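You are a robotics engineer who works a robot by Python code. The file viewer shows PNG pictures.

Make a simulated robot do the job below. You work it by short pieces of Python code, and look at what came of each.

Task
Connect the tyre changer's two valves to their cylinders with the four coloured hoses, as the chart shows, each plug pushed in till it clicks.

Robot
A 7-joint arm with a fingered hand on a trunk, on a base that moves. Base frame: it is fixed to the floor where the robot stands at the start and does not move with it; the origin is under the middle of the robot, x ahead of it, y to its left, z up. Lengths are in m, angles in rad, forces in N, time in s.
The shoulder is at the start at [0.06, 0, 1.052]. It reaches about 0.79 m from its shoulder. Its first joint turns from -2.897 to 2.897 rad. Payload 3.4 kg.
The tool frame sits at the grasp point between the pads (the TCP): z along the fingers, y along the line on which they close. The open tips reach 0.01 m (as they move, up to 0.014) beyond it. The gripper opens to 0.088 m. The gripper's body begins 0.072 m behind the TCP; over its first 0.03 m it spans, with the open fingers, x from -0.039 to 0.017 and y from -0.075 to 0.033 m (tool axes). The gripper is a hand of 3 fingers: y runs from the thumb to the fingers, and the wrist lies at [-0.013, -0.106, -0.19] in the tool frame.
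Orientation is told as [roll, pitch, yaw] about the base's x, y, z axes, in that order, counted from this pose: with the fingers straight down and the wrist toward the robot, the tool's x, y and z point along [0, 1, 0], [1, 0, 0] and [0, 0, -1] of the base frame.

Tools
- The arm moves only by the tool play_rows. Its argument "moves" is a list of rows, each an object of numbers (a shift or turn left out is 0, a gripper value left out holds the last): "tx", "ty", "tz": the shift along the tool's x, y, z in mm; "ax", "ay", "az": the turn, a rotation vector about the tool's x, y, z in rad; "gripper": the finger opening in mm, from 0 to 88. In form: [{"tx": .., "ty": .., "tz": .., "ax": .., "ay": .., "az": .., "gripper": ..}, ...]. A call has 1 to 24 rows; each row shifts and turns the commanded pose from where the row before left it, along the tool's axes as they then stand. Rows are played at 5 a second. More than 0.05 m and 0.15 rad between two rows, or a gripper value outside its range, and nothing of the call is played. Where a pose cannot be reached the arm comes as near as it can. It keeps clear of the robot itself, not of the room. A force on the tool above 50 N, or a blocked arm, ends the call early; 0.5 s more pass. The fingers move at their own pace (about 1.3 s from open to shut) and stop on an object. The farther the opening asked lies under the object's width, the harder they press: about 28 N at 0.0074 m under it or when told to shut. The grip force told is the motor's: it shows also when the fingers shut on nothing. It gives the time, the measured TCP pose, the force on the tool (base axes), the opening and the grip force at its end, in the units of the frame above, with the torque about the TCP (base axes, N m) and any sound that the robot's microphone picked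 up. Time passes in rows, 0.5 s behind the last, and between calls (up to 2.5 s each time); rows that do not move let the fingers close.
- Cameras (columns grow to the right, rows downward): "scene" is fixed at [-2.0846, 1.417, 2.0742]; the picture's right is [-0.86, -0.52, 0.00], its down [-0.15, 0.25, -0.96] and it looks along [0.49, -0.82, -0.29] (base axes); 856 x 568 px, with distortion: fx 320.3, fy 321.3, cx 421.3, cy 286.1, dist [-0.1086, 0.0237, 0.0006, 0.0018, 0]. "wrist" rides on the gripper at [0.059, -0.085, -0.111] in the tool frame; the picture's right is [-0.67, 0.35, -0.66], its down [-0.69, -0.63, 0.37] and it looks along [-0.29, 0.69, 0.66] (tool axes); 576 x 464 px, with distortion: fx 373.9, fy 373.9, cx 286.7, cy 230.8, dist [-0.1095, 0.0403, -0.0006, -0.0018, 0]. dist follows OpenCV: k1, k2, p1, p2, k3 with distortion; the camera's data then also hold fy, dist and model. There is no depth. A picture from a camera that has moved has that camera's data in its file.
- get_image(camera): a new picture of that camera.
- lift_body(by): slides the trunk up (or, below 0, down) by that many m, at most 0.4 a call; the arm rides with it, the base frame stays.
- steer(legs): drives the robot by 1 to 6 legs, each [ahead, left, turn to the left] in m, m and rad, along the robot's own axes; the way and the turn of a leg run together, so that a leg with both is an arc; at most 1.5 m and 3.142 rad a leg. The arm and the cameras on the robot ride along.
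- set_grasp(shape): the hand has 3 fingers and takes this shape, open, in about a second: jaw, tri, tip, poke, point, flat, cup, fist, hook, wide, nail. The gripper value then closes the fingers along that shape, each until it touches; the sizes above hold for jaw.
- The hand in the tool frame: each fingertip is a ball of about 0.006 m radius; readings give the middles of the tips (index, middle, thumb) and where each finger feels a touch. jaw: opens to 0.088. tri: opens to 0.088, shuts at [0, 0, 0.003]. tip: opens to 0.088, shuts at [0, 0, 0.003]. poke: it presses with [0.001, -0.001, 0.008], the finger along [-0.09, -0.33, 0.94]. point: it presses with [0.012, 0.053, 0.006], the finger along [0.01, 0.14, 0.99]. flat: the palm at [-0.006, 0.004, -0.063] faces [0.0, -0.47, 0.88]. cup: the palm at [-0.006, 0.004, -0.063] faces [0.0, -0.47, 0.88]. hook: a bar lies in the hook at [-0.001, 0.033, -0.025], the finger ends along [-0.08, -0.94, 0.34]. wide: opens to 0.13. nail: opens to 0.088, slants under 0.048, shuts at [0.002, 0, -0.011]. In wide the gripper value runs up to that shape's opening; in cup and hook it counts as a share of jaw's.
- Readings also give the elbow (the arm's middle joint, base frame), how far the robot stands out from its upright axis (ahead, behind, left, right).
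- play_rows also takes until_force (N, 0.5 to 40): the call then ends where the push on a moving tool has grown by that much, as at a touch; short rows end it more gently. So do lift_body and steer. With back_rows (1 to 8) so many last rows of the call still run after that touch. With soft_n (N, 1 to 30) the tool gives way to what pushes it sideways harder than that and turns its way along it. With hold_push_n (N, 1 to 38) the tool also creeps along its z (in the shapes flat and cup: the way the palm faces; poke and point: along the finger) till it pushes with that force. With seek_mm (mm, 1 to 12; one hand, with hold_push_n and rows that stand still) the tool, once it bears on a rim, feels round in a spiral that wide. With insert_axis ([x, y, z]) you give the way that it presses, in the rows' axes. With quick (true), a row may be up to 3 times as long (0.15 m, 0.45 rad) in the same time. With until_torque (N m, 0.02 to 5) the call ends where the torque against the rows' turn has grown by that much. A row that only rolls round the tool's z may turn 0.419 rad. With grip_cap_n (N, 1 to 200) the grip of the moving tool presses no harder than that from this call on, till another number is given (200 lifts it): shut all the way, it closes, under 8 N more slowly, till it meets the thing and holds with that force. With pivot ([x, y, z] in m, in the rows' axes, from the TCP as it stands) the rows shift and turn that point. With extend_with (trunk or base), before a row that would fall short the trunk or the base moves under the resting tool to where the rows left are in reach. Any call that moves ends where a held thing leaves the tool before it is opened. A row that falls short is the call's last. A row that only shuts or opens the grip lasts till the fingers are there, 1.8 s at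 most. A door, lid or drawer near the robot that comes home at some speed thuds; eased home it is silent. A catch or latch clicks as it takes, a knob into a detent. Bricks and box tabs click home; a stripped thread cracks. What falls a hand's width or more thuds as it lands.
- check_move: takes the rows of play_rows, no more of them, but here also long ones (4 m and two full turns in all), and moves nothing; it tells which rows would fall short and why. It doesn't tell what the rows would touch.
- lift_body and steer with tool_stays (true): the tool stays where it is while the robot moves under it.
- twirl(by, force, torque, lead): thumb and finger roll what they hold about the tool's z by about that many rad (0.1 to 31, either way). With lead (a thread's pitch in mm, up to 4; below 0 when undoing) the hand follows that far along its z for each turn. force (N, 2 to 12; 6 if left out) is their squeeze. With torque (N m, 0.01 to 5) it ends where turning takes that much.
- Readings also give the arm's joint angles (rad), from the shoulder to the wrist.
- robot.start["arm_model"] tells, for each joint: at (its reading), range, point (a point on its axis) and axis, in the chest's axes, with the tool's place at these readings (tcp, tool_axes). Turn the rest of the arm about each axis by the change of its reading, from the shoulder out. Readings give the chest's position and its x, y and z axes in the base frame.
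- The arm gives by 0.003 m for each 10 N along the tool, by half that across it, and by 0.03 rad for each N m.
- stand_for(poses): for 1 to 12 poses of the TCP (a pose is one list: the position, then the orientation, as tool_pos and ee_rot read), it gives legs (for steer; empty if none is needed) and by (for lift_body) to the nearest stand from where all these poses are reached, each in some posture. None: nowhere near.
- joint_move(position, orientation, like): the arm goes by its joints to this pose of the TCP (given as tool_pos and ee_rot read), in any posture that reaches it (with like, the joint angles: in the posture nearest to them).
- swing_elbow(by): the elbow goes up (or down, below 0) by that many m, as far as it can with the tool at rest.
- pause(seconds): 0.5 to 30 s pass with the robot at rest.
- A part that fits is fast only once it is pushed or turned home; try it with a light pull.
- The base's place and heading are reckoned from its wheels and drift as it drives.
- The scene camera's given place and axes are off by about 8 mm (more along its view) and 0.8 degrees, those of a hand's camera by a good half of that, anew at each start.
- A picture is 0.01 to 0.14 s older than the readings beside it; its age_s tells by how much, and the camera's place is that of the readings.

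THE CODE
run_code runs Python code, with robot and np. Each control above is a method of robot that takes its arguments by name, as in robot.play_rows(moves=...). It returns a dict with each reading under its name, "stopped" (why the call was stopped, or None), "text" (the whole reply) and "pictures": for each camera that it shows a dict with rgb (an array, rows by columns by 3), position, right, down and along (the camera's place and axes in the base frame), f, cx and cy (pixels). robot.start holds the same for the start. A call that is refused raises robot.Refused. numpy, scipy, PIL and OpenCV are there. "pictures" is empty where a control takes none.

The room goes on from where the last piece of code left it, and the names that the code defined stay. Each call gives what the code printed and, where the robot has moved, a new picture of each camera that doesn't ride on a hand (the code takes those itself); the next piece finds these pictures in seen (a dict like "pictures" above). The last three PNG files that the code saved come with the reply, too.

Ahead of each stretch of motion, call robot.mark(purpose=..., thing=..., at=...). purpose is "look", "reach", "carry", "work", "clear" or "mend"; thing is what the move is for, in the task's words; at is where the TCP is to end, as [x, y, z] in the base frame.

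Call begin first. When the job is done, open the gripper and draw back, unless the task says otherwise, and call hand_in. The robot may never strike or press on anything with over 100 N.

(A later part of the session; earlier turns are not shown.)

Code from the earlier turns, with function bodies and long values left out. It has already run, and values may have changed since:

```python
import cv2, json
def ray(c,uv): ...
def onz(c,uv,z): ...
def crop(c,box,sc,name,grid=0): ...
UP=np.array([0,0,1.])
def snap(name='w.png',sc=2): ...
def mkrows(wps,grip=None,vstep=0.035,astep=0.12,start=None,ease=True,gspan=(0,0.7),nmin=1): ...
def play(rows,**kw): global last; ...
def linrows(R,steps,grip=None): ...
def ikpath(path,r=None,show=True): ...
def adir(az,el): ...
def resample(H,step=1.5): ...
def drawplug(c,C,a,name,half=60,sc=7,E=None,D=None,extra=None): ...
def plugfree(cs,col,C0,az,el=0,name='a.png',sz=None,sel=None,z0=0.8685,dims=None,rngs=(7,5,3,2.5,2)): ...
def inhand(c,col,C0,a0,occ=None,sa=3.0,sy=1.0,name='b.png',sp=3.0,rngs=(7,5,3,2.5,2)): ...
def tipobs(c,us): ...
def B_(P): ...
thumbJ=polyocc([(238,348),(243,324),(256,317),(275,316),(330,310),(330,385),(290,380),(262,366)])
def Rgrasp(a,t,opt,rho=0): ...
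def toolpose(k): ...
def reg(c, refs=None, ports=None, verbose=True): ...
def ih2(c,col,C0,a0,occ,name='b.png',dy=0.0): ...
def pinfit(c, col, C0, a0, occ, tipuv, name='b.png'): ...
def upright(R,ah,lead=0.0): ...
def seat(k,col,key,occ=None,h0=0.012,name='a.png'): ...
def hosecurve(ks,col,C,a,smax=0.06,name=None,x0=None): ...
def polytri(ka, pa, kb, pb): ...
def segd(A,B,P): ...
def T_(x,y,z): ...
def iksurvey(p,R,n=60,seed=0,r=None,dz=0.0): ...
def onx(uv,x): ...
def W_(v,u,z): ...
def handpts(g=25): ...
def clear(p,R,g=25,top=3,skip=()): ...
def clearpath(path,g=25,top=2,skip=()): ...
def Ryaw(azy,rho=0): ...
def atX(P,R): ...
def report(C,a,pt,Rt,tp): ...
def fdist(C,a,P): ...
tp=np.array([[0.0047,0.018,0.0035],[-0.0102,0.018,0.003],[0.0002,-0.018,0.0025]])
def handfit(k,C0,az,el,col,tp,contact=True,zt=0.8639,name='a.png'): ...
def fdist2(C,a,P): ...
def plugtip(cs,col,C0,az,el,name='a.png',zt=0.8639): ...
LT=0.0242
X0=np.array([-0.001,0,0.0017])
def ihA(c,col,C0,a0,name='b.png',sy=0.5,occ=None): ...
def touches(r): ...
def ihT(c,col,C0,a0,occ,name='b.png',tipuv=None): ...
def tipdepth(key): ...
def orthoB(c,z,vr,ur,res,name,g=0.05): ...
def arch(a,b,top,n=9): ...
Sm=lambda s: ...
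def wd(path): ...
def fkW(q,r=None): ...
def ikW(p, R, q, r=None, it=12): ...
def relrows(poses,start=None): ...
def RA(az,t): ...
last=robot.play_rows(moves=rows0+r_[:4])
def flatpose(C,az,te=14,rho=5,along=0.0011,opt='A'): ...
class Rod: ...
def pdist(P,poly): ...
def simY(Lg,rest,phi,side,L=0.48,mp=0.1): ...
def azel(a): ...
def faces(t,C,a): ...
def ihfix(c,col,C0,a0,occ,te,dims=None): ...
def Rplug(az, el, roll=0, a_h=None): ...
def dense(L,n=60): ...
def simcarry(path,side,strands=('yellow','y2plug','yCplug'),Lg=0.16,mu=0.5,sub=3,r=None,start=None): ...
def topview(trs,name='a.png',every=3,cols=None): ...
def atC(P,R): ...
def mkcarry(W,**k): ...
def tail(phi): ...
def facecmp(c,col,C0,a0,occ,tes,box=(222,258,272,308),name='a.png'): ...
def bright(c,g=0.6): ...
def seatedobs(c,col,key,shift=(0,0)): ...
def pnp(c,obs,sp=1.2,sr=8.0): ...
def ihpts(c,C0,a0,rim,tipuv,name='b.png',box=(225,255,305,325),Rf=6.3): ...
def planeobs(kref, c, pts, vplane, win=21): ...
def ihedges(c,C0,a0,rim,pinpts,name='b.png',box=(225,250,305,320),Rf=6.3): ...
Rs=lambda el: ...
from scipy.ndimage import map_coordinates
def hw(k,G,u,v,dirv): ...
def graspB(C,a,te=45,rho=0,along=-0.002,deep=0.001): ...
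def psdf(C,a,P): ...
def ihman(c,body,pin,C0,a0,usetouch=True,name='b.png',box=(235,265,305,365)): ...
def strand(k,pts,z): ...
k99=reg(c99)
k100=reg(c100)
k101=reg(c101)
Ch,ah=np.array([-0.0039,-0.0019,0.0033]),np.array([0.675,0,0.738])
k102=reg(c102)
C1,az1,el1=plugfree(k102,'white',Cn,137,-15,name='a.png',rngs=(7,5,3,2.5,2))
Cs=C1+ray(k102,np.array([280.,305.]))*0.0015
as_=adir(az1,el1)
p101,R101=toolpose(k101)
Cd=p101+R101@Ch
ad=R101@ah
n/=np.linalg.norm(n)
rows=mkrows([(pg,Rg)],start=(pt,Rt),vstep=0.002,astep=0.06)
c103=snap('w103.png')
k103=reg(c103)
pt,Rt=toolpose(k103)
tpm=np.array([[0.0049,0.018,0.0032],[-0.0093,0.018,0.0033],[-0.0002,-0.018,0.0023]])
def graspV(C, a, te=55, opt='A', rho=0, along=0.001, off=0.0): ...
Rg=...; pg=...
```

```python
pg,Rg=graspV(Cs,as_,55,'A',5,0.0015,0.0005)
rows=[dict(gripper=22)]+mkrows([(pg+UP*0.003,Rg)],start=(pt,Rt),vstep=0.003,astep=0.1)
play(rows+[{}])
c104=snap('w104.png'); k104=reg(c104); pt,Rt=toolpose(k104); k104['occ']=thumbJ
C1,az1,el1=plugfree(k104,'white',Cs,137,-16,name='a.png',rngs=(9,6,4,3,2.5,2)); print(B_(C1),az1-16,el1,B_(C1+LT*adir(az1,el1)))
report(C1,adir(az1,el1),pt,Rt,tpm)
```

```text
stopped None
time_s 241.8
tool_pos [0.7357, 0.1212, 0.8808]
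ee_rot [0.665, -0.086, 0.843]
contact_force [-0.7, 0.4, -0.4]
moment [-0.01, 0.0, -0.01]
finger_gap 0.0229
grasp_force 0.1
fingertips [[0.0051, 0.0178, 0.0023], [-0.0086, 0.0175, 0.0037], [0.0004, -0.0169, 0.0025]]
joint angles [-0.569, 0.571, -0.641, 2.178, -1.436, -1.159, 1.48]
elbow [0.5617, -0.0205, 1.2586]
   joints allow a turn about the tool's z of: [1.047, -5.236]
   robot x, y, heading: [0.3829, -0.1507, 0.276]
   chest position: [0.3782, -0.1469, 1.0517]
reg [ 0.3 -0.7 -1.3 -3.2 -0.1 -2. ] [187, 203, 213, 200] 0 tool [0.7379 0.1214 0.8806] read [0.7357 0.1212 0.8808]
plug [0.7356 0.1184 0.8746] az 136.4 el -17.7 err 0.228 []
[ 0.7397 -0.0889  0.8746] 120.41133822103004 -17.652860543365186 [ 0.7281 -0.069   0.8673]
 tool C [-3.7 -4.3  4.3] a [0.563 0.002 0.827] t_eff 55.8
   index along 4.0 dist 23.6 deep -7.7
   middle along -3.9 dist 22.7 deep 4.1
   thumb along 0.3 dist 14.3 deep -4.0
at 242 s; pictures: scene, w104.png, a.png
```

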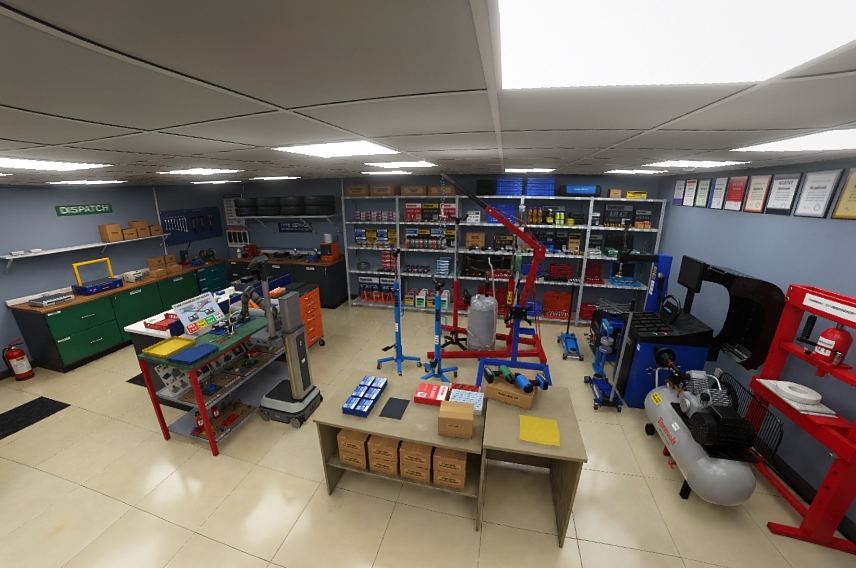

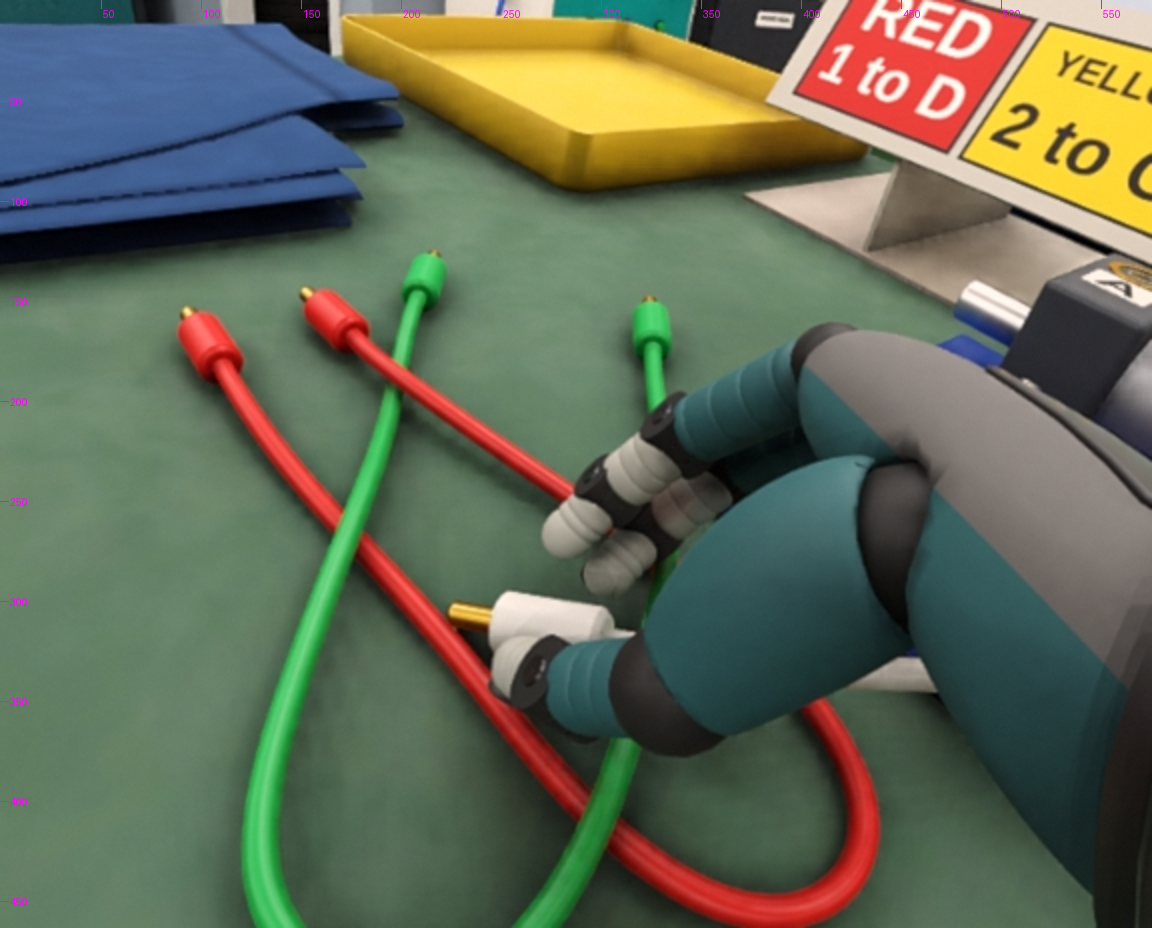

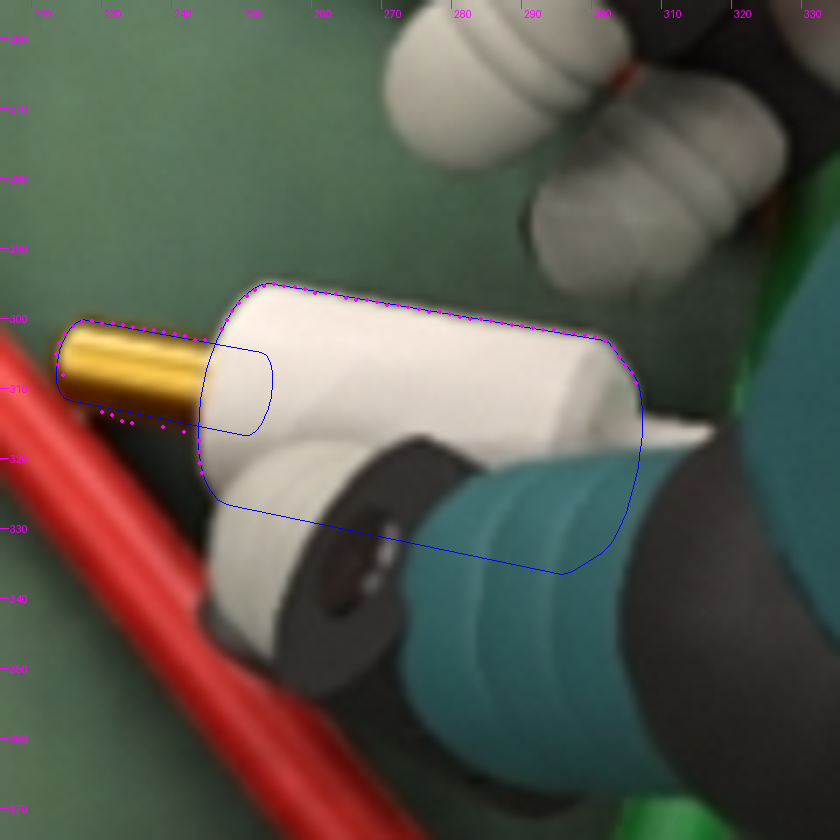

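```python
Cs=C1+ray(k104,np.array([275.,315.]))*0.001; as_=adir(az1,el1)
pg,Rg=graspV(Cs,as_,55,'A',3,0.0015,0.0006); print([(float(a),b,c) for a,b,c in clear(pg,Rg,18,5)],[(float(a),b,c) for a,b,c in clear(pg,Rg,4,2)])
d=Rt.T@(pg-pt); print(d*1e3)
rows=mkrows([(pt+Rt@[0,d[1],0],Rg),(pg,Rg)],start=(pt,Rt),vstep=0.003,astep=0.06); rows[-1]['gripper']=18.
play(rows+[{}],until_force=3)
c105=snap(None); k105=reg(c105); pt,Rt=toolpose(k105); k105['occ']=thumbJ
C1,az1,el1=plugfree(k105,'white',Cs,az1,el1,name='a.png',rngs=(5,3,2.5,2)); print(B_(C1),az1-16,el1,B_(C1+LT*adir(az1,el1)))
report(C1,adir(az1,el1),pt,Rt,tpm); report(Cs,as_,pt,Rt,tpm)
```

```text
[(-3.4, 'gfar', 'middle'), (0.7, 'redU', 'thumb'), (1.0, 'table', 'middle'), (25.9, 'V12', 'palm'), (26.8, 'plate', 'middle')] [(-3.3, 'gfar', 'middle'), (0.7, 'table', 'middle')]
[-1.53022812 -3.65631261  3.39172512]
stopped None
time_s 243.6
tool_pos [0.7328, 0.1192, 0.8768]
ee_rot [0.651, -0.05, 0.833]
contact_force [0.2, 0.2, 0.3]
moment [0.01, 0.0, 0.0]
finger_gap 0.0182
grasp_force 0.1
fingertips [[0.0055, 0.0156, 0.0032], [-0.0091, 0.015, 0.0046], [0.0001, -0.0159, 0.0032]]
joint angles [-0.588, 0.557, -0.649, 2.189, -1.457, -1.119, 1.508]
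elbow [0.5577, -0.0215, 1.2629]
   joints allow a turn about the tool's z of: [0.873, -5.236]
   robot x, y, heading: [0.3829, -0.1507, 0.276]
   chest position: [0.3781, -0.147, 1.0517]
reg [-0.1  0.3 -0.9 -1.4  0.8 -0.7] [220, 174, 177, 171] 0 tool [0.7345 0.1197 0.8774] read [0.7328 0.1192 0.8768]
plug [0.7354 0.1193 0.8733] az 136.6 el -16.0 err 0.139 []
[ 0.7398 -0.0881  0.8733] 120.55387115128212 -16.009555370496273 [ 0.728  -0.068   0.8666]
 tool C [-3.2  0.1  2.7] a [0.598 0.005 0.801] t_eff 53.2
   index along 5.4 dist 18.9 deep -6.2
   middle along -3.0 dist 18.7 deep 5.2
   thumb along 1.4 dist 18.3 deep -2.7
 tool C [-3.4  0.2  1.9] a [0.575 0.006 0.818] t_eff 54.9
   index along 5.9 dist 18.7 deep -6.0
   middle along -2.2 dist 18.7 deep 5.7
   thumb along 2.0 dist 18.4 deep -2.4
at 244 s; pictures: scene, a.png
```

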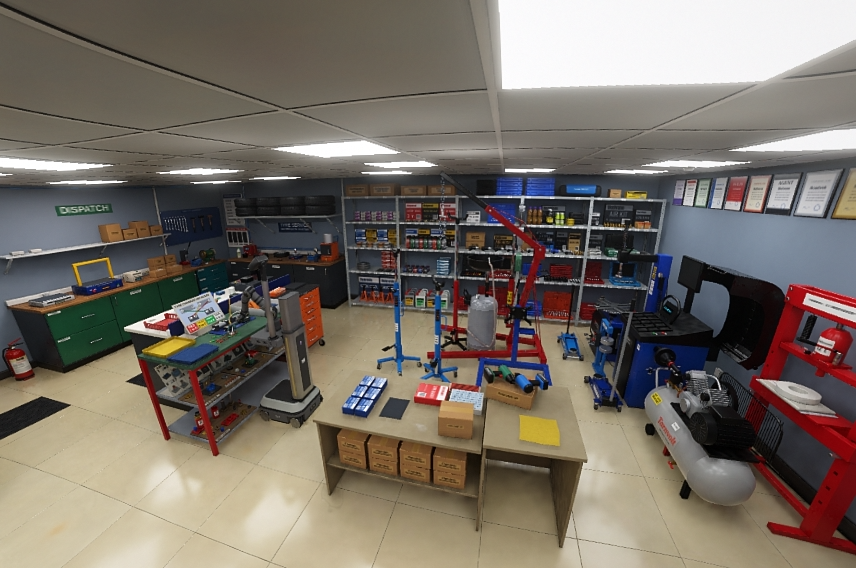

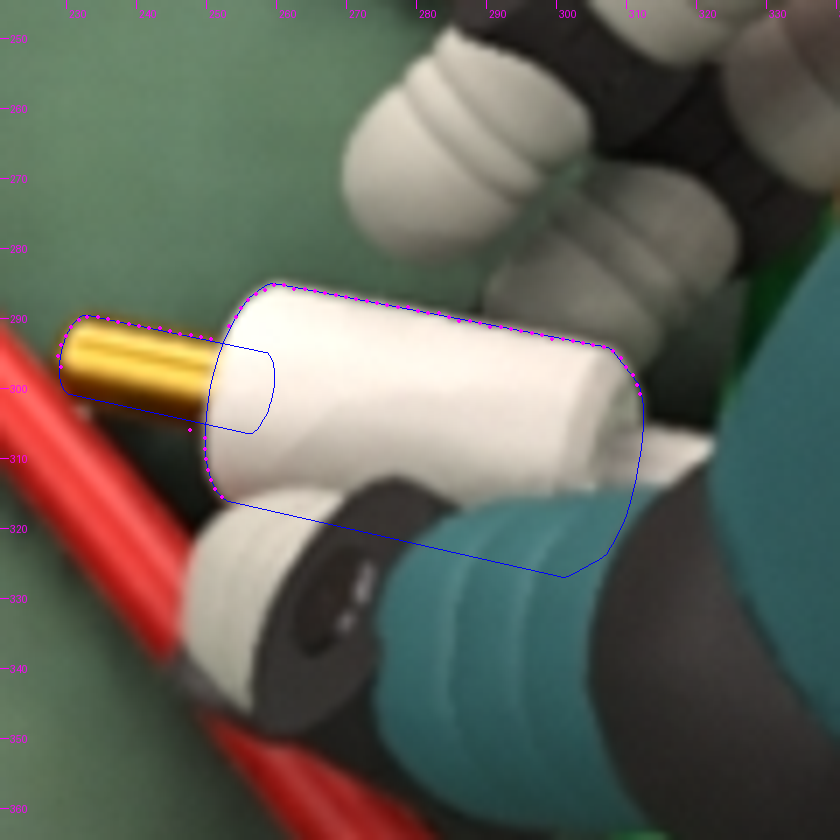

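```python
play(linrows(Rt,[W_(0,0,-0.0009)])+[{},dict(gripper=0),{}],grip_cap_n=22)
c106=snap('w106.png'); k106=reg(c106); pt,Rt=toolpose(k106); print(B_(pt),B_(pg))
crop(bright(c106),(215,265,325,345),10,'a.png',5)
```

```text
stopped None
time_s 245.4
tool_pos [0.7323, 0.1218, 0.8783]
ee_rot [0.652, -0.055, 0.835]
contact_force [-0.4, 2.2, 7.0]
moment [0.02, 0.01, 0.05]
finger_gap 0.004
grasp_force 22.0
fingertips [[0.0018, 0.0045, 0.0032], [-0.0081, 0.0088, 0.0044], [0.0012, -0.0063, 0.0016]]
joint angles [-0.586, 0.559, -0.648, 2.189, -1.454, -1.122, 1.508]
elbow [0.5577, -0.0215, 1.2629]
   mean force: [0.06, 0.61, 1.92]
   touch: [[-0.0007, 0.0038, 0.0074], [-0.0081, 0.0065, 0.0038], [-0.0026, -0.0059, 0.007]]
   joints allow a turn about the tool's z of: [0.873, -5.236]
   robot x, y, heading: [0.3829, -0.1507, 0.276]
   chest position: [0.3777, -0.147, 1.0519]
reg [ 1.1  0.6 -1.2 -1.7 -0.4 -1.1] [87, 221, 165, 159] 0 tool [0.735  0.121  0.8778] read [0.7323 0.1218 0.8783]
[ 0.7399 -0.0863  0.8778] [ 0.7395 -0.0877  0.8767]
at 245 s; pictures: scene, w106.png, a.png
```

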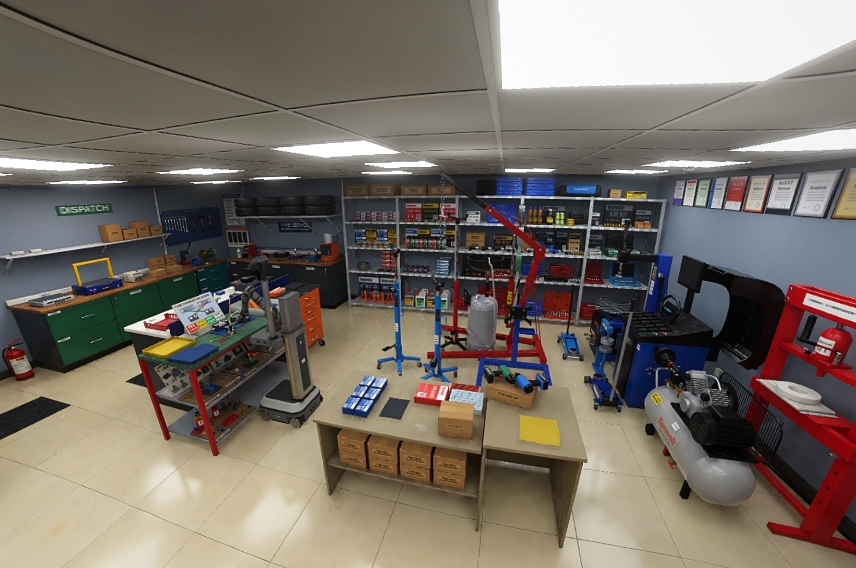

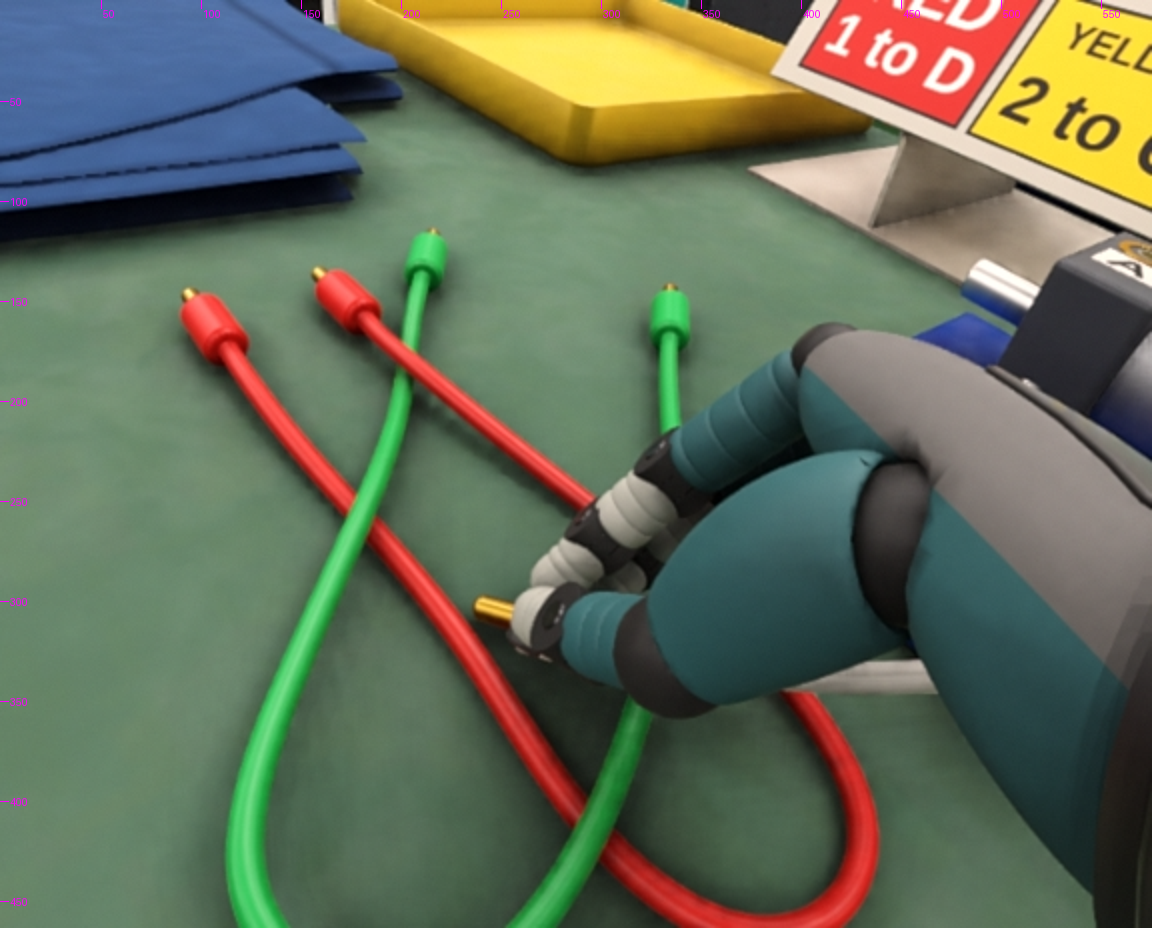

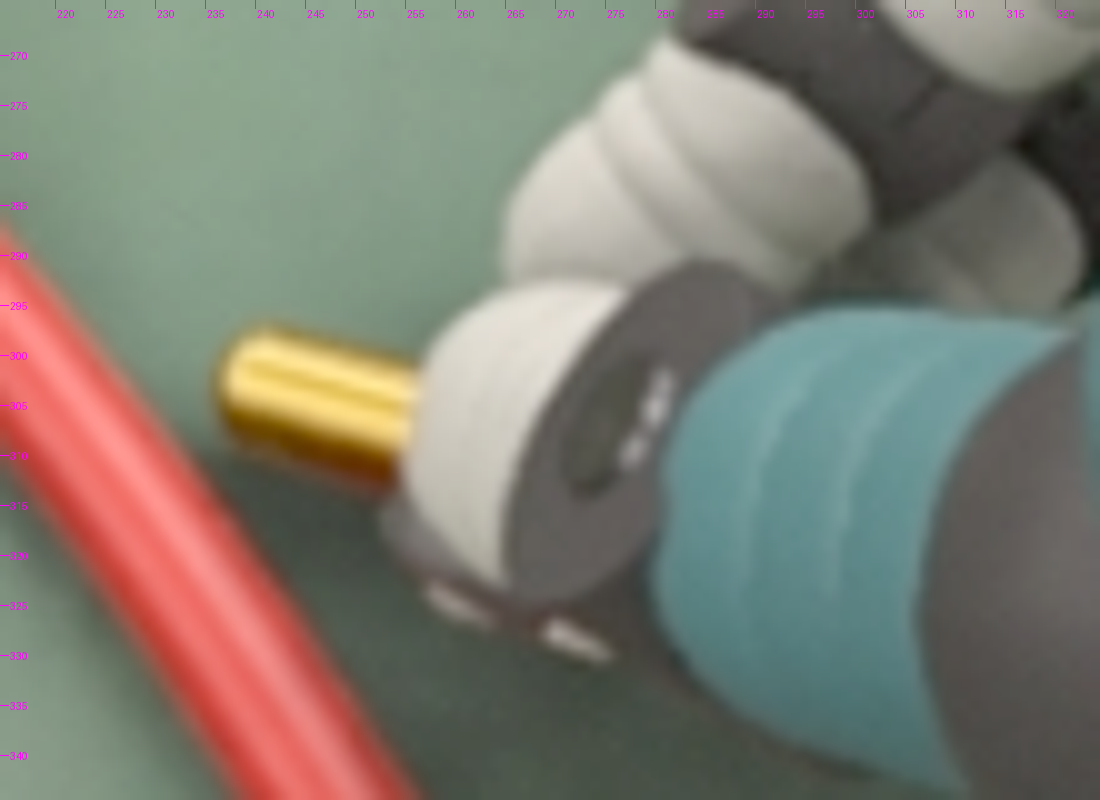

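```python
Rg=Rgrasp(as_,39,'A',3); pg=Cs+0.0008*as_-Rg@X0
rows=[dict(gripper=21)]+mkrows([(pg+UP*0.003,Rg)],start=(pt,Rt),vstep=0.003,astep=0.1)
play(rows+[{}])
c107=snap('w107.png'); k107=reg(c107); pt,Rt=toolpose(k107); k107['occ']=thumbJ
C1,az1,el1=plugfree(k107,'white',Cs,137,-16,name='a.png',rngs=(9,6,4,3,2.5,2)); print(B_(C1),az1-16,el1,B_(C1+LT*adir(az1,el1)))
report(C1,adir(az1,el1),pt,Rt,tpm)
```

```text
stopped None
time_s 248.3
tool_pos [0.7326, 0.119, 0.8761]
ee_rot [0.375, -0.046, 0.827]
contact_force [0.1, 0.4, 0.8]
moment [0.05, -0.01, 0.04]
finger_gap 0.0216
grasp_force 0.1
fingertips [[0.0047, 0.0165, 0.0043], [-0.0086, 0.0171, 0.0033], [-0.0005, -0.0167, 0.0012]]
joint angles [-0.757, 0.386, -0.693, 2.293, -1.442, -0.777, 1.41]
elbow [0.5187, -0.0366, 1.2826]
   joints allow a turn about the tool's z of: [0.524, -5.411]
   robot x, y, heading: [0.3829, -0.1507, 0.276]
   chest position: [0.3779, -0.1469, 1.0517]
reg [-0.4  1.8  0.5 -0.9  3.5 -2.9] [232, 234, 215, 211] 0 tool [0.7341 0.1195 0.8772] read [0.7326 0.119  0.8761]
plug [0.7335 0.1121 0.8783] az 140.9 el -16.2 err 0.27 []
[ 0.736  -0.0944  0.8783] 124.91849272384269 -16.18672713072987 [ 0.7227 -0.0754  0.8716]
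 tool C [-3.8 -5.7 -3. ] a [ 0.79  -0.075  0.609] t_eff 37.6
   index along 8.9 dist 24.5 deep -0.4
   middle along -2.3 dist 25.0 deep 8.3
   thumb along 7.0 dist 12.0 deep 2.0
at 248 s; pictures: scene, w107.png, a.png
```

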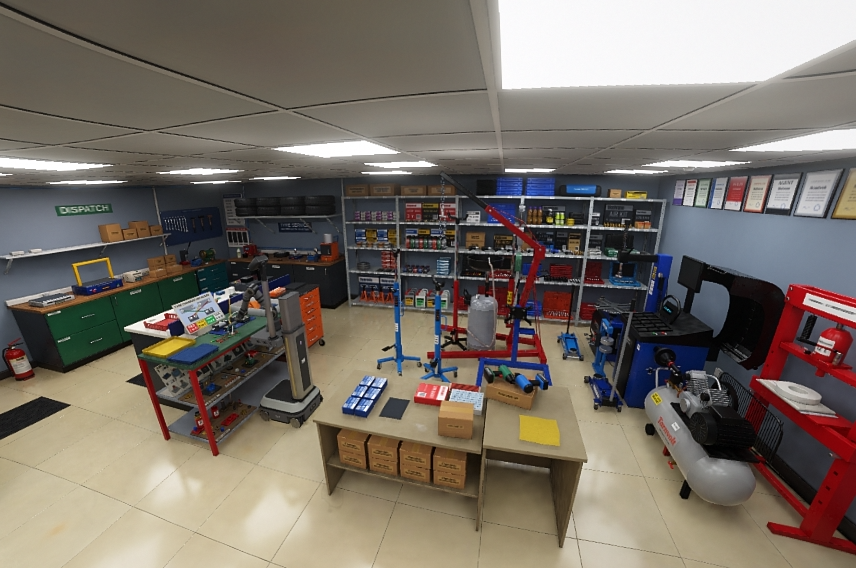

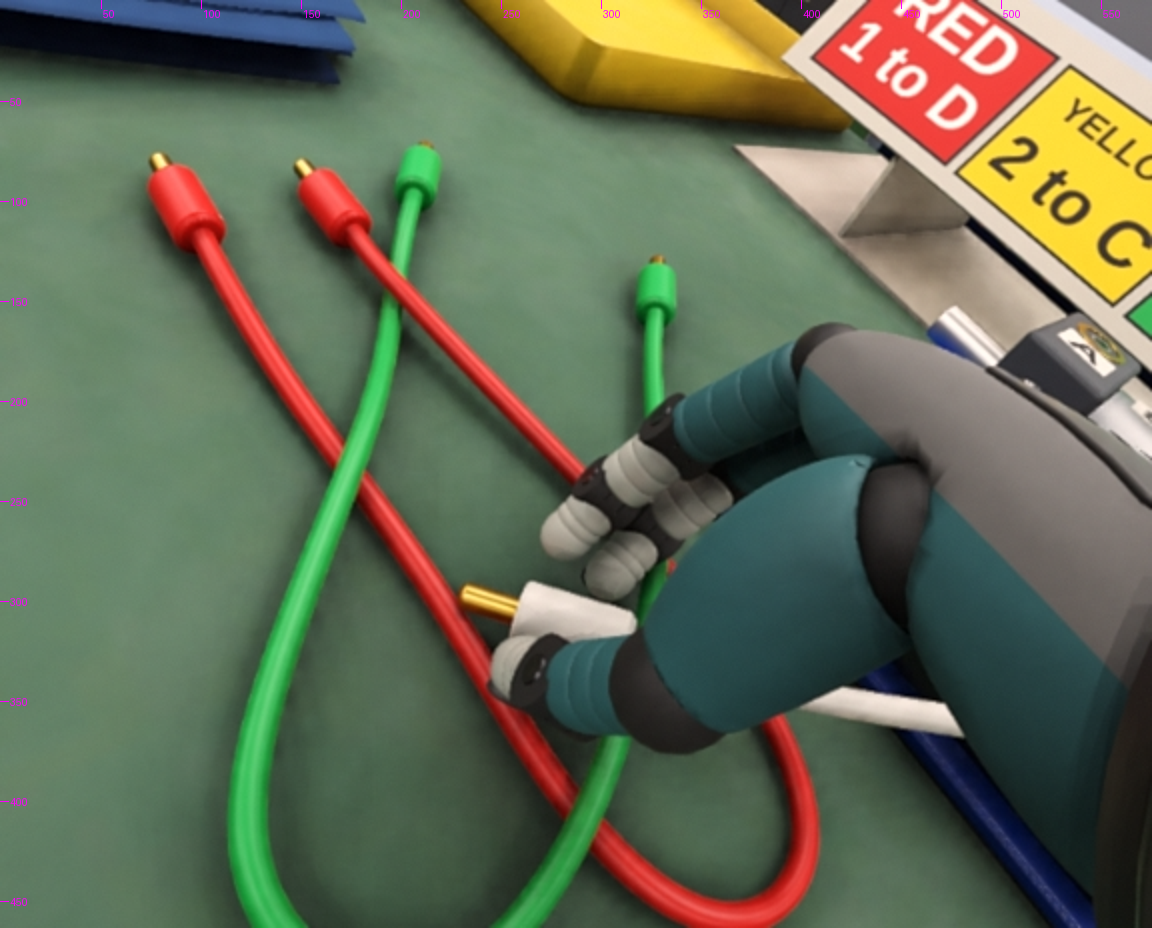

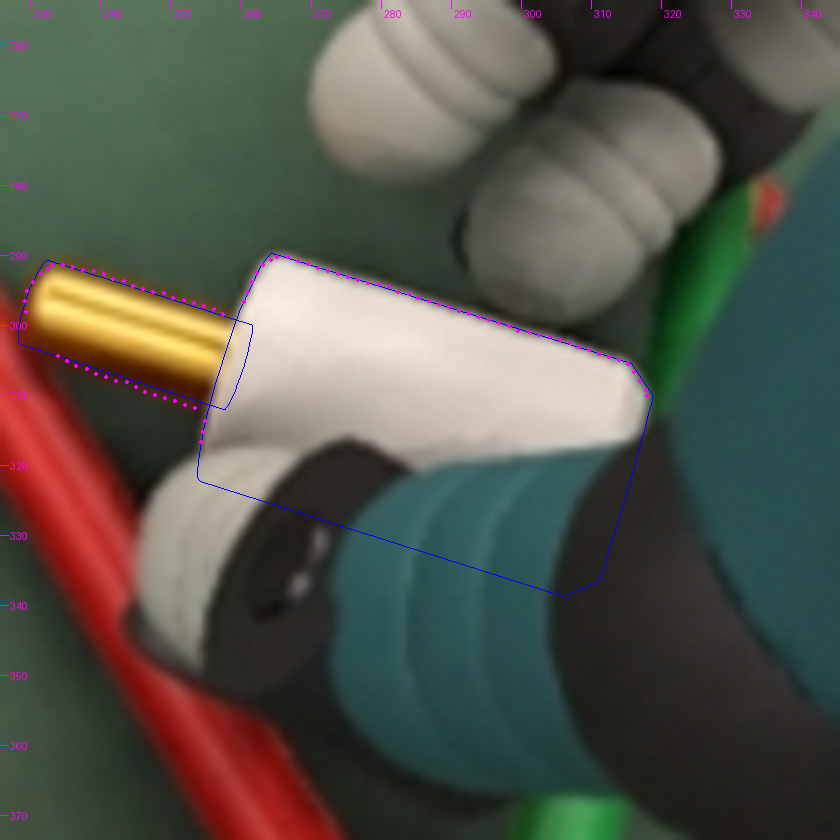

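```python
def sub(G,p0,p1,sign):
    p0,p1=np.array(p0,float),np.array(p1,float); L=np.linalg.norm(p1-p0); ts=np.arange(0,L,0.1); S=p0+ts[:,None]*(p1-p0)/L
    x=map_coordinates(G,[S[:,1],S[:,0]],order=3); g=sign*(x[15:]-x[:-15]); return S[g.argmax()+7]
for k,C0 in ((k99,W_(0.744,-0.0853,0.876)),(k100,W_(0.744,-0.0853,0.876)),(k102,W_(0.7425,-0.087,0.876)),(k104,W_(0.74,-0.0885,0.874)),(k105,W_(0.74,-0.088,0.873)),(k107,W_(0.738,-0.093,0.876))):
    kk=dict(k); occ=thumbJ.copy(); occ=cv2.dilate(occ.astype(np.uint8),np.ones((7,7),np.uint8)).astype(bool); kk['occ']=occ
    Cq,azq,elq=plugfree(kk,'white',C0,138,-16,name=None,rngs=(5,3,2.5,2),sel=1.0); print('   ',B_(Cq),B_(Cq+LT*adir(azq,elq)))
print(B_(onz(k107,np.array([327.,292.]),0.870)),B_(onz(k107,np.array([305.,375.]),0.870)))
```

```text
plug [0.738  0.122  0.8775] az 136.1 el -15.9 err 0.19 []
    [ 0.7431 -0.0862  0.8775] [ 0.7314 -0.066   0.8709]
plug [0.738  0.1225 0.8767] az 136.4 el -15.8 err 0.206 []
    [ 0.7431 -0.0856  0.8767] [ 0.7314 -0.0655  0.8702]
plug [0.7373 0.1206 0.8763] az 137.4 el -16.1 err 0.203 []
    [ 0.742  -0.0873  0.8763] [ 0.7299 -0.0675  0.8696]
plug [0.7363 0.1197 0.8729] az 137.9 el -16.2 err 0.183 []
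    [ 0.7408 -0.0879  0.8729] [ 0.7285 -0.0682  0.8662]
plug [0.7354 0.1193 0.8733] az 136.6 el -16.0 err 0.136 []
    [ 0.7398 -0.088   0.8733] [ 0.728  -0.068   0.8666]
plug [0.7329 0.1114 0.8797] az 140.7 el -16.2 err 0.261 []
    [ 0.7352 -0.095   0.8797] [ 0.7219 -0.0759  0.873 ]
[ 0.7681 -0.0921  0.87  ] [ 0.7324 -0.1172  0.87  ]
at 248 s; pictures: none, as the robot has not moved
```

```python
Cs=W_(0.7367,-0.094,0.8773); as_=adir(124.5+16,-16)
Rg=Rgrasp(as_,36,'A',4); pg=Cs+0.001*as_-Rg@X0; report(Cs,as_,pg,Rg,tpm)
d=Rt.T@(pg-pt); print(d*1e3)
rows=mkrows([(pg,Rg)],start=(pt,Rt),vstep=0.0035,astep=0.06)
play(rows+[{}],until_force=3)
c108=snap(None); k108=reg(c108); pt,Rt=toolpose(k108); k108['occ']=thumbJ
C1,az1,el1=plugfree(k108,'white',Cs,140,-16,name='a.png',rngs=(6,4,3,2.5,2)); print(B_(C1),az1-16,el1,B_(C1+LT*adir(az1,el1)))
report(C1,adir(az1,el1),pt,Rt,tpm); report(Cs,as_,pt,Rt,tpm)
```

```text
tool C [-1.8 -0.   1.1] a [0.809 0.    0.588] t_eff 36.0
   index along 6.7 dist 18.1 deep -2.3
   middle along -4.8 dist 19.0 deep 6.2
   thumb along 2.0 dist 18.0 deep 0.0
[-2.36136973 -5.10664987 -3.07575624]
stopped None
time_s 249.8
tool_pos [0.7313, 0.113, 0.8772]
ee_rot [0.348, -0.068, 0.901]
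contact_force [0.7, 0.1, -0.9]
moment [-0.03, 0.04, -0.01]
finger_gap 0.0216
grasp_force 0.1
fingertips [[0.0047, 0.0165, 0.0043], [-0.0086, 0.0171, 0.0033], [-0.0005, -0.0167, 0.0012]]
joint angles [-0.74, 0.384, -0.7, 2.292, -1.478, -0.817, 1.347]
elbow [0.5212, -0.0352, 1.2823]
   joints allow a turn about the tool's z of: [0.524, -5.411]
   robot x, y, heading: [0.3829, -0.1507, 0.276]
   chest position: [0.378, -0.147, 1.0517]
reg [ 0.6 -0.3 -0.2 -1.3  5.3 -0.9] [229, 206, 217, 212] 0 tool [0.7334 0.1117 0.8799] read [0.7313 0.113  0.8772]
plug [0.7338 0.1101 0.8789] az 141.8 el -15.0 err 0.215 []
[ 0.7357 -0.0964  0.8789] 125.77430399778439 -15.046727263445648 [ 0.7221 -0.0775  0.8726]
 tool C [-1.6 -1.   0.4] a [ 0.817 -0.02   0.576] t_eff 35.2
   index along 6.5 dist 19.2 deep -1.4
   middle along -5.0 dist 20.1 deep 6.8
   thumb along 2.5 dist 17.0 deep 0.8
 tool C [-0.8  1.1  2.5] a [0.807 0.001 0.591] t_eff 36.2
   index along 5.0 dist 17.2 deep -2.9
   middle along -6.4 dist 17.8 deep 5.6
   thumb along 0.4 dist 19.1 deep -0.6
at 250 s; pictures: scene, a.png
```

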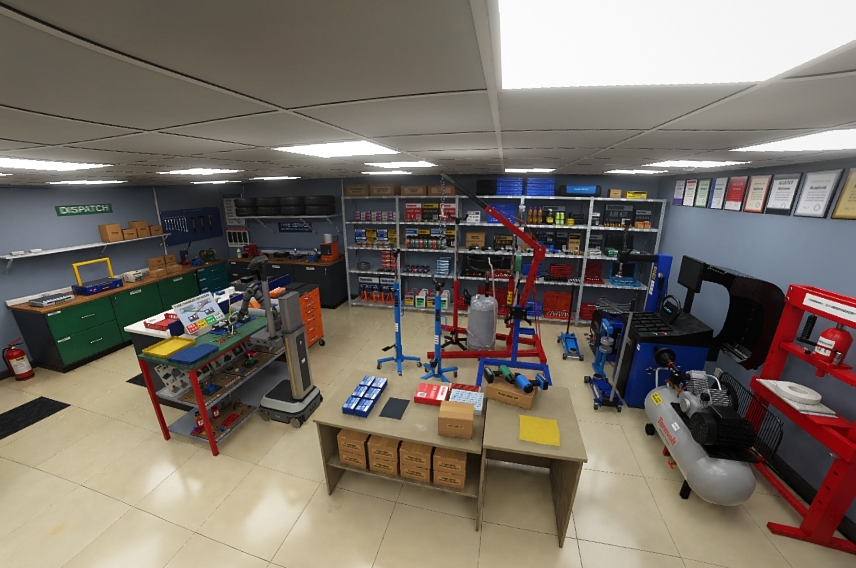

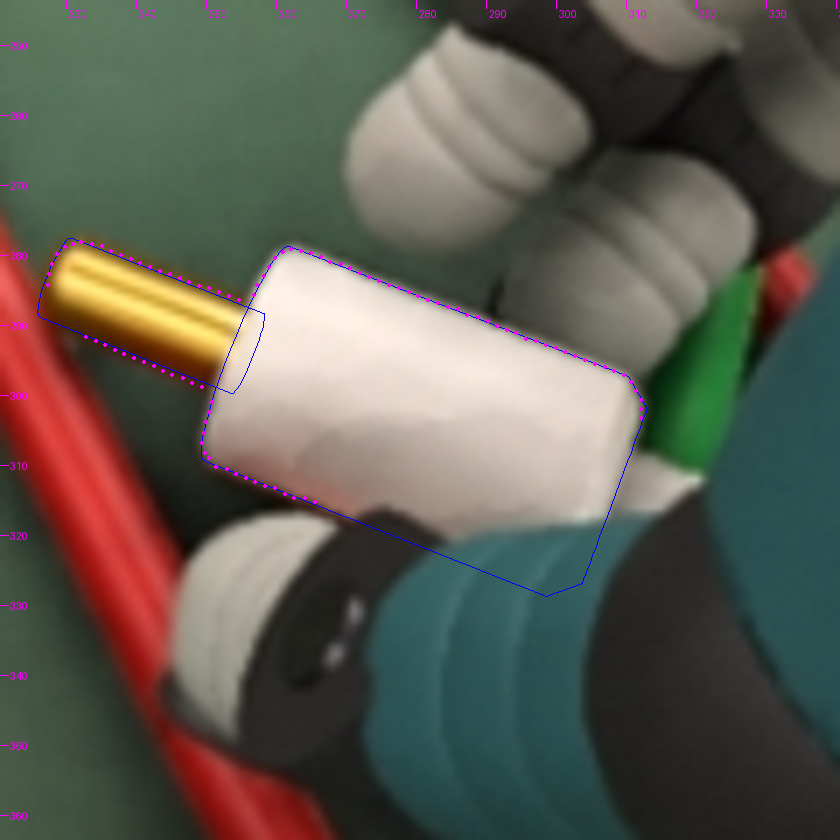

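```python
robot.mark(purpose='work',thing="white hose's second plug",at=[float(x) for x in pt])
play([dict(gripper=0),{}],grip_cap_n=4)
c109=snap(None)
crop(bright(c109),(215,255,325,345),10,'a.png',5)
```

```text
stopped None
time_s 251.0
tool_pos [0.7312, 0.1129, 0.8771]
ee_rot [0.348, -0.068, 0.901]
contact_force [1.0, 0.2, -0.3]
moment [-0.01, 0.01, 0.02]
finger_gap 0.0087
grasp_force 4.1
fingertips [[0.005, 0.008, 0.004], [-0.0097, 0.0106, 0.0034], [0.0002, -0.012, 0.0013]]
joint angles [-0.74, 0.384, -0.7, 2.292, -1.478, -0.817, 1.347]
elbow [0.5212, -0.0352, 1.2823]
   mean force: [0.27, -0.04, -0.02]
   touch: [[0.005, 0.0036, 0.0036], [-0.0089, 0.006, 0.0022], [0.0003, -0.0082, 0.0037]]
   joints allow a turn about the tool's z of: [0.524, -5.411]
   robot x, y, heading: [0.3829, -0.1507, 0.276]
   chest position: [0.378, -0.147, 1.0517]
at 251 s; pictures: scene, a.png
```

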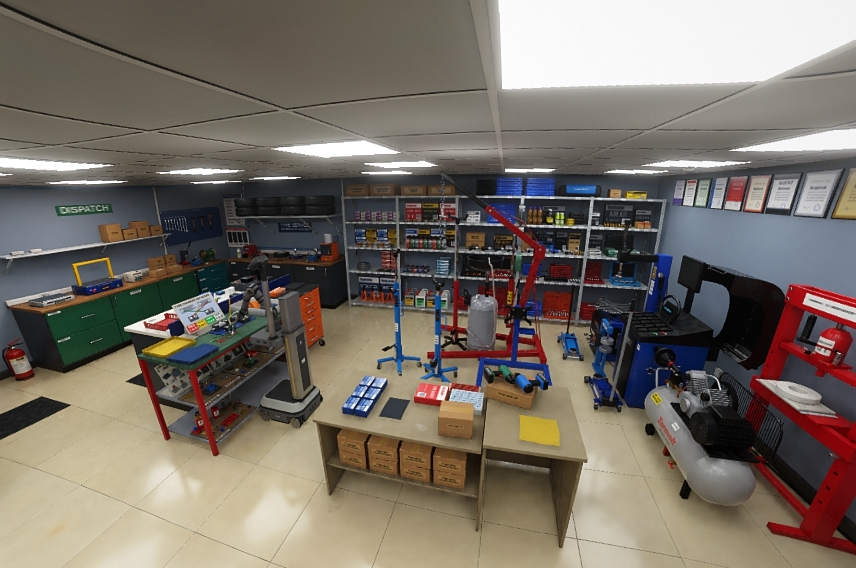

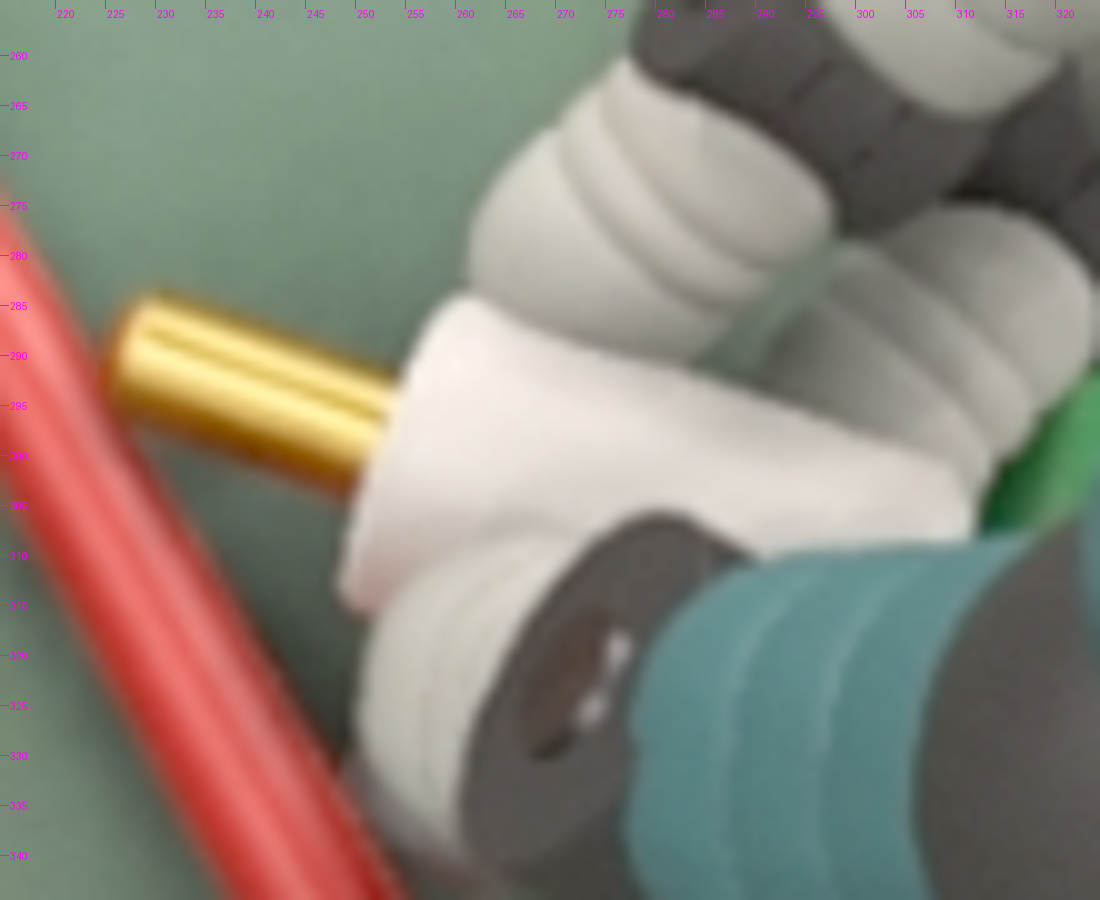

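```python
body=np.array([(260.5,284.1),(257.5,286.2),(255,291),(250,305),(248.4,311),(249,314.5),(251,316),(286,291.6),(294,294.6),(302,298),(308.5,301),(312.3,306)])
pin=np.array([(230,283.7),(240,286.7),(250,290.7),(226.5,287),(224.7,292),(226.5,295.5),(236,299.5),(246,303.3)])
for ut in (False,True):
    C_,a_=ihman(c109,body,pin,np.array([-0.002,-0.001,0.001]),np.array([0.8,0,0.6]),ut,box=(215,255,325,345))
    report(C_,a_,np.zeros(3),np.eye(3),np.array(last['fingertips']))
```

```text
C [-1.9 -3.2 -0.1] a [ 0.793 -0.033  0.608] te 37.5 tip [17.3 -4.1 14.6] res [-0.3  1.   1.5] rms 0.96 sd [0.3 0.4 0.6 0.7 0.9]
 tool C [-1.9 -3.2 -0.1] a [ 0.793 -0.033  0.608] t_eff 37.5
   index along 7.6 dist 11.5 deep -1.0
   middle along -4.5 dist 15.6 deep 7.5
   thumb along 2.8 dist 8.7 deep -0.2
C [-2.8 -1.7  2. ] a [ 0.8   -0.049  0.597] te 36.7 tip [16.6 -2.9 16.5] res [ 0.1  2.6 -0.2] rms 1.25 sd [0.2 0.3 0.4 0.7 0.9]
 tool C [-2.8 -1.7  2. ] a [ 0.8   -0.049  0.597] t_eff 36.7
   index along 7.0 dist 10.5 deep -3.1
   middle along -5.3 dist 13.1 deep 5.2
   thumb along 2.5 dist 10.5 deep -2.4
at 251 s; pictures: b.png
```

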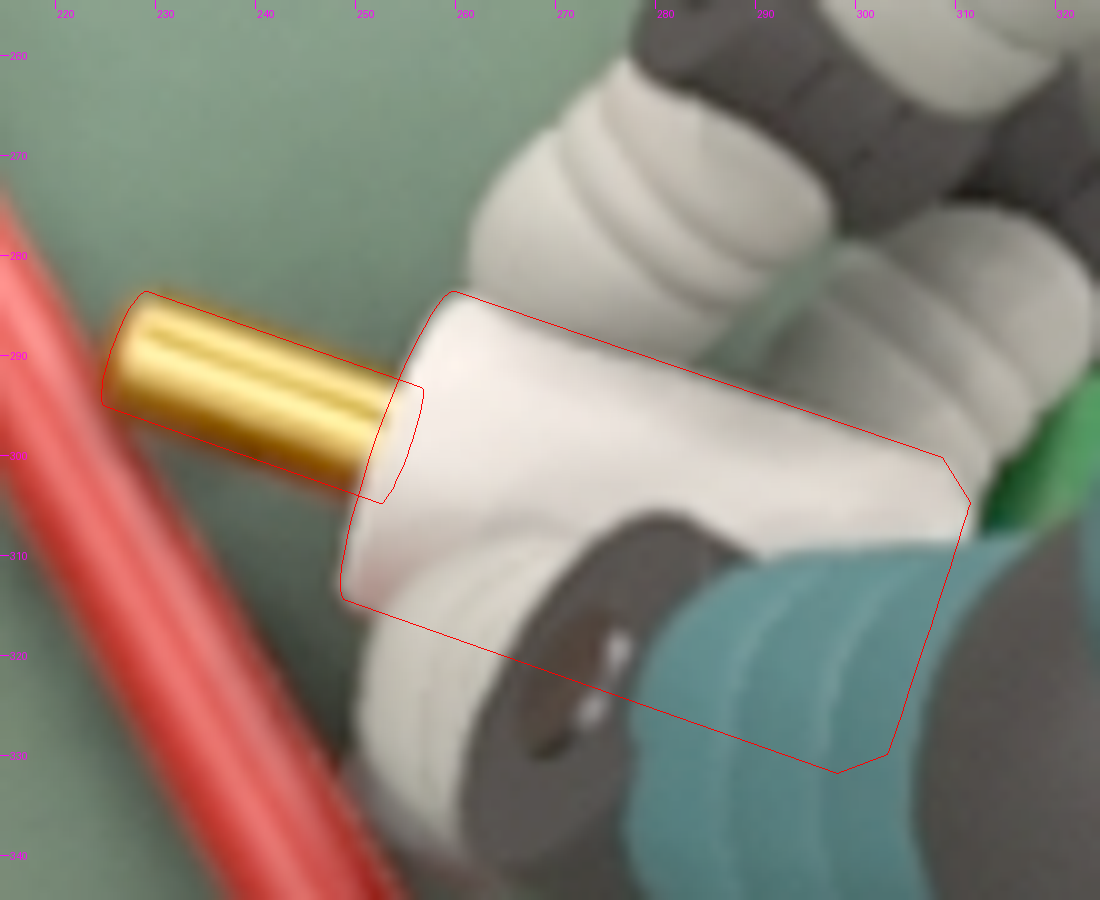

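```python
n=np.array([-0.6,0,0.8]); dv=1.7*n+np.array([0,-1.2,0])-0.5*np.array([0.8,0,0.6])
play([dict(gripper=17),dict(tx=dv[0],ty=dv[1],tz=dv[2]),{},dict(gripper=0),{}],grip_cap_n=4)
c110=snap(None)
crop(bright(c110),(215,255,325,345),10,'a.png',5)
```

```text
stopped None
time_s 253.8
tool_pos [0.7315, 0.1096, 0.8764]
ee_rot [0.348, -0.068, 0.901]
contact_force [-0.1, 0.1, 0.4]
moment [-0.05, -0.01, 0.02]
finger_gap 0.005
grasp_force 3.5
fingertips [[0.0054, 0.0104, 0.0034], [-0.0092, 0.0115, 0.004], [0.0003, -0.0111, 0.0028]]
joint angles [-0.735, 0.387, -0.7, 2.295, -1.475, -0.822, 1.339]
elbow [0.5186, -0.0399, 1.2859]
   mean force: [0.01, 0.11, 0.2]
   touch: [[0.0037, 0.0062, 0.0048], [-0.0079, 0.0069, 0.0026], [-0.001, -0.0069, 0.0046]]
   joints allow a turn about the tool's z of: [0.524, -5.411]
   robot x, y, heading: [0.3829, -0.1507, 0.276]
   chest position: [0.378, -0.147, 1.0517]
at 254 s; pictures: scene, a.png
```

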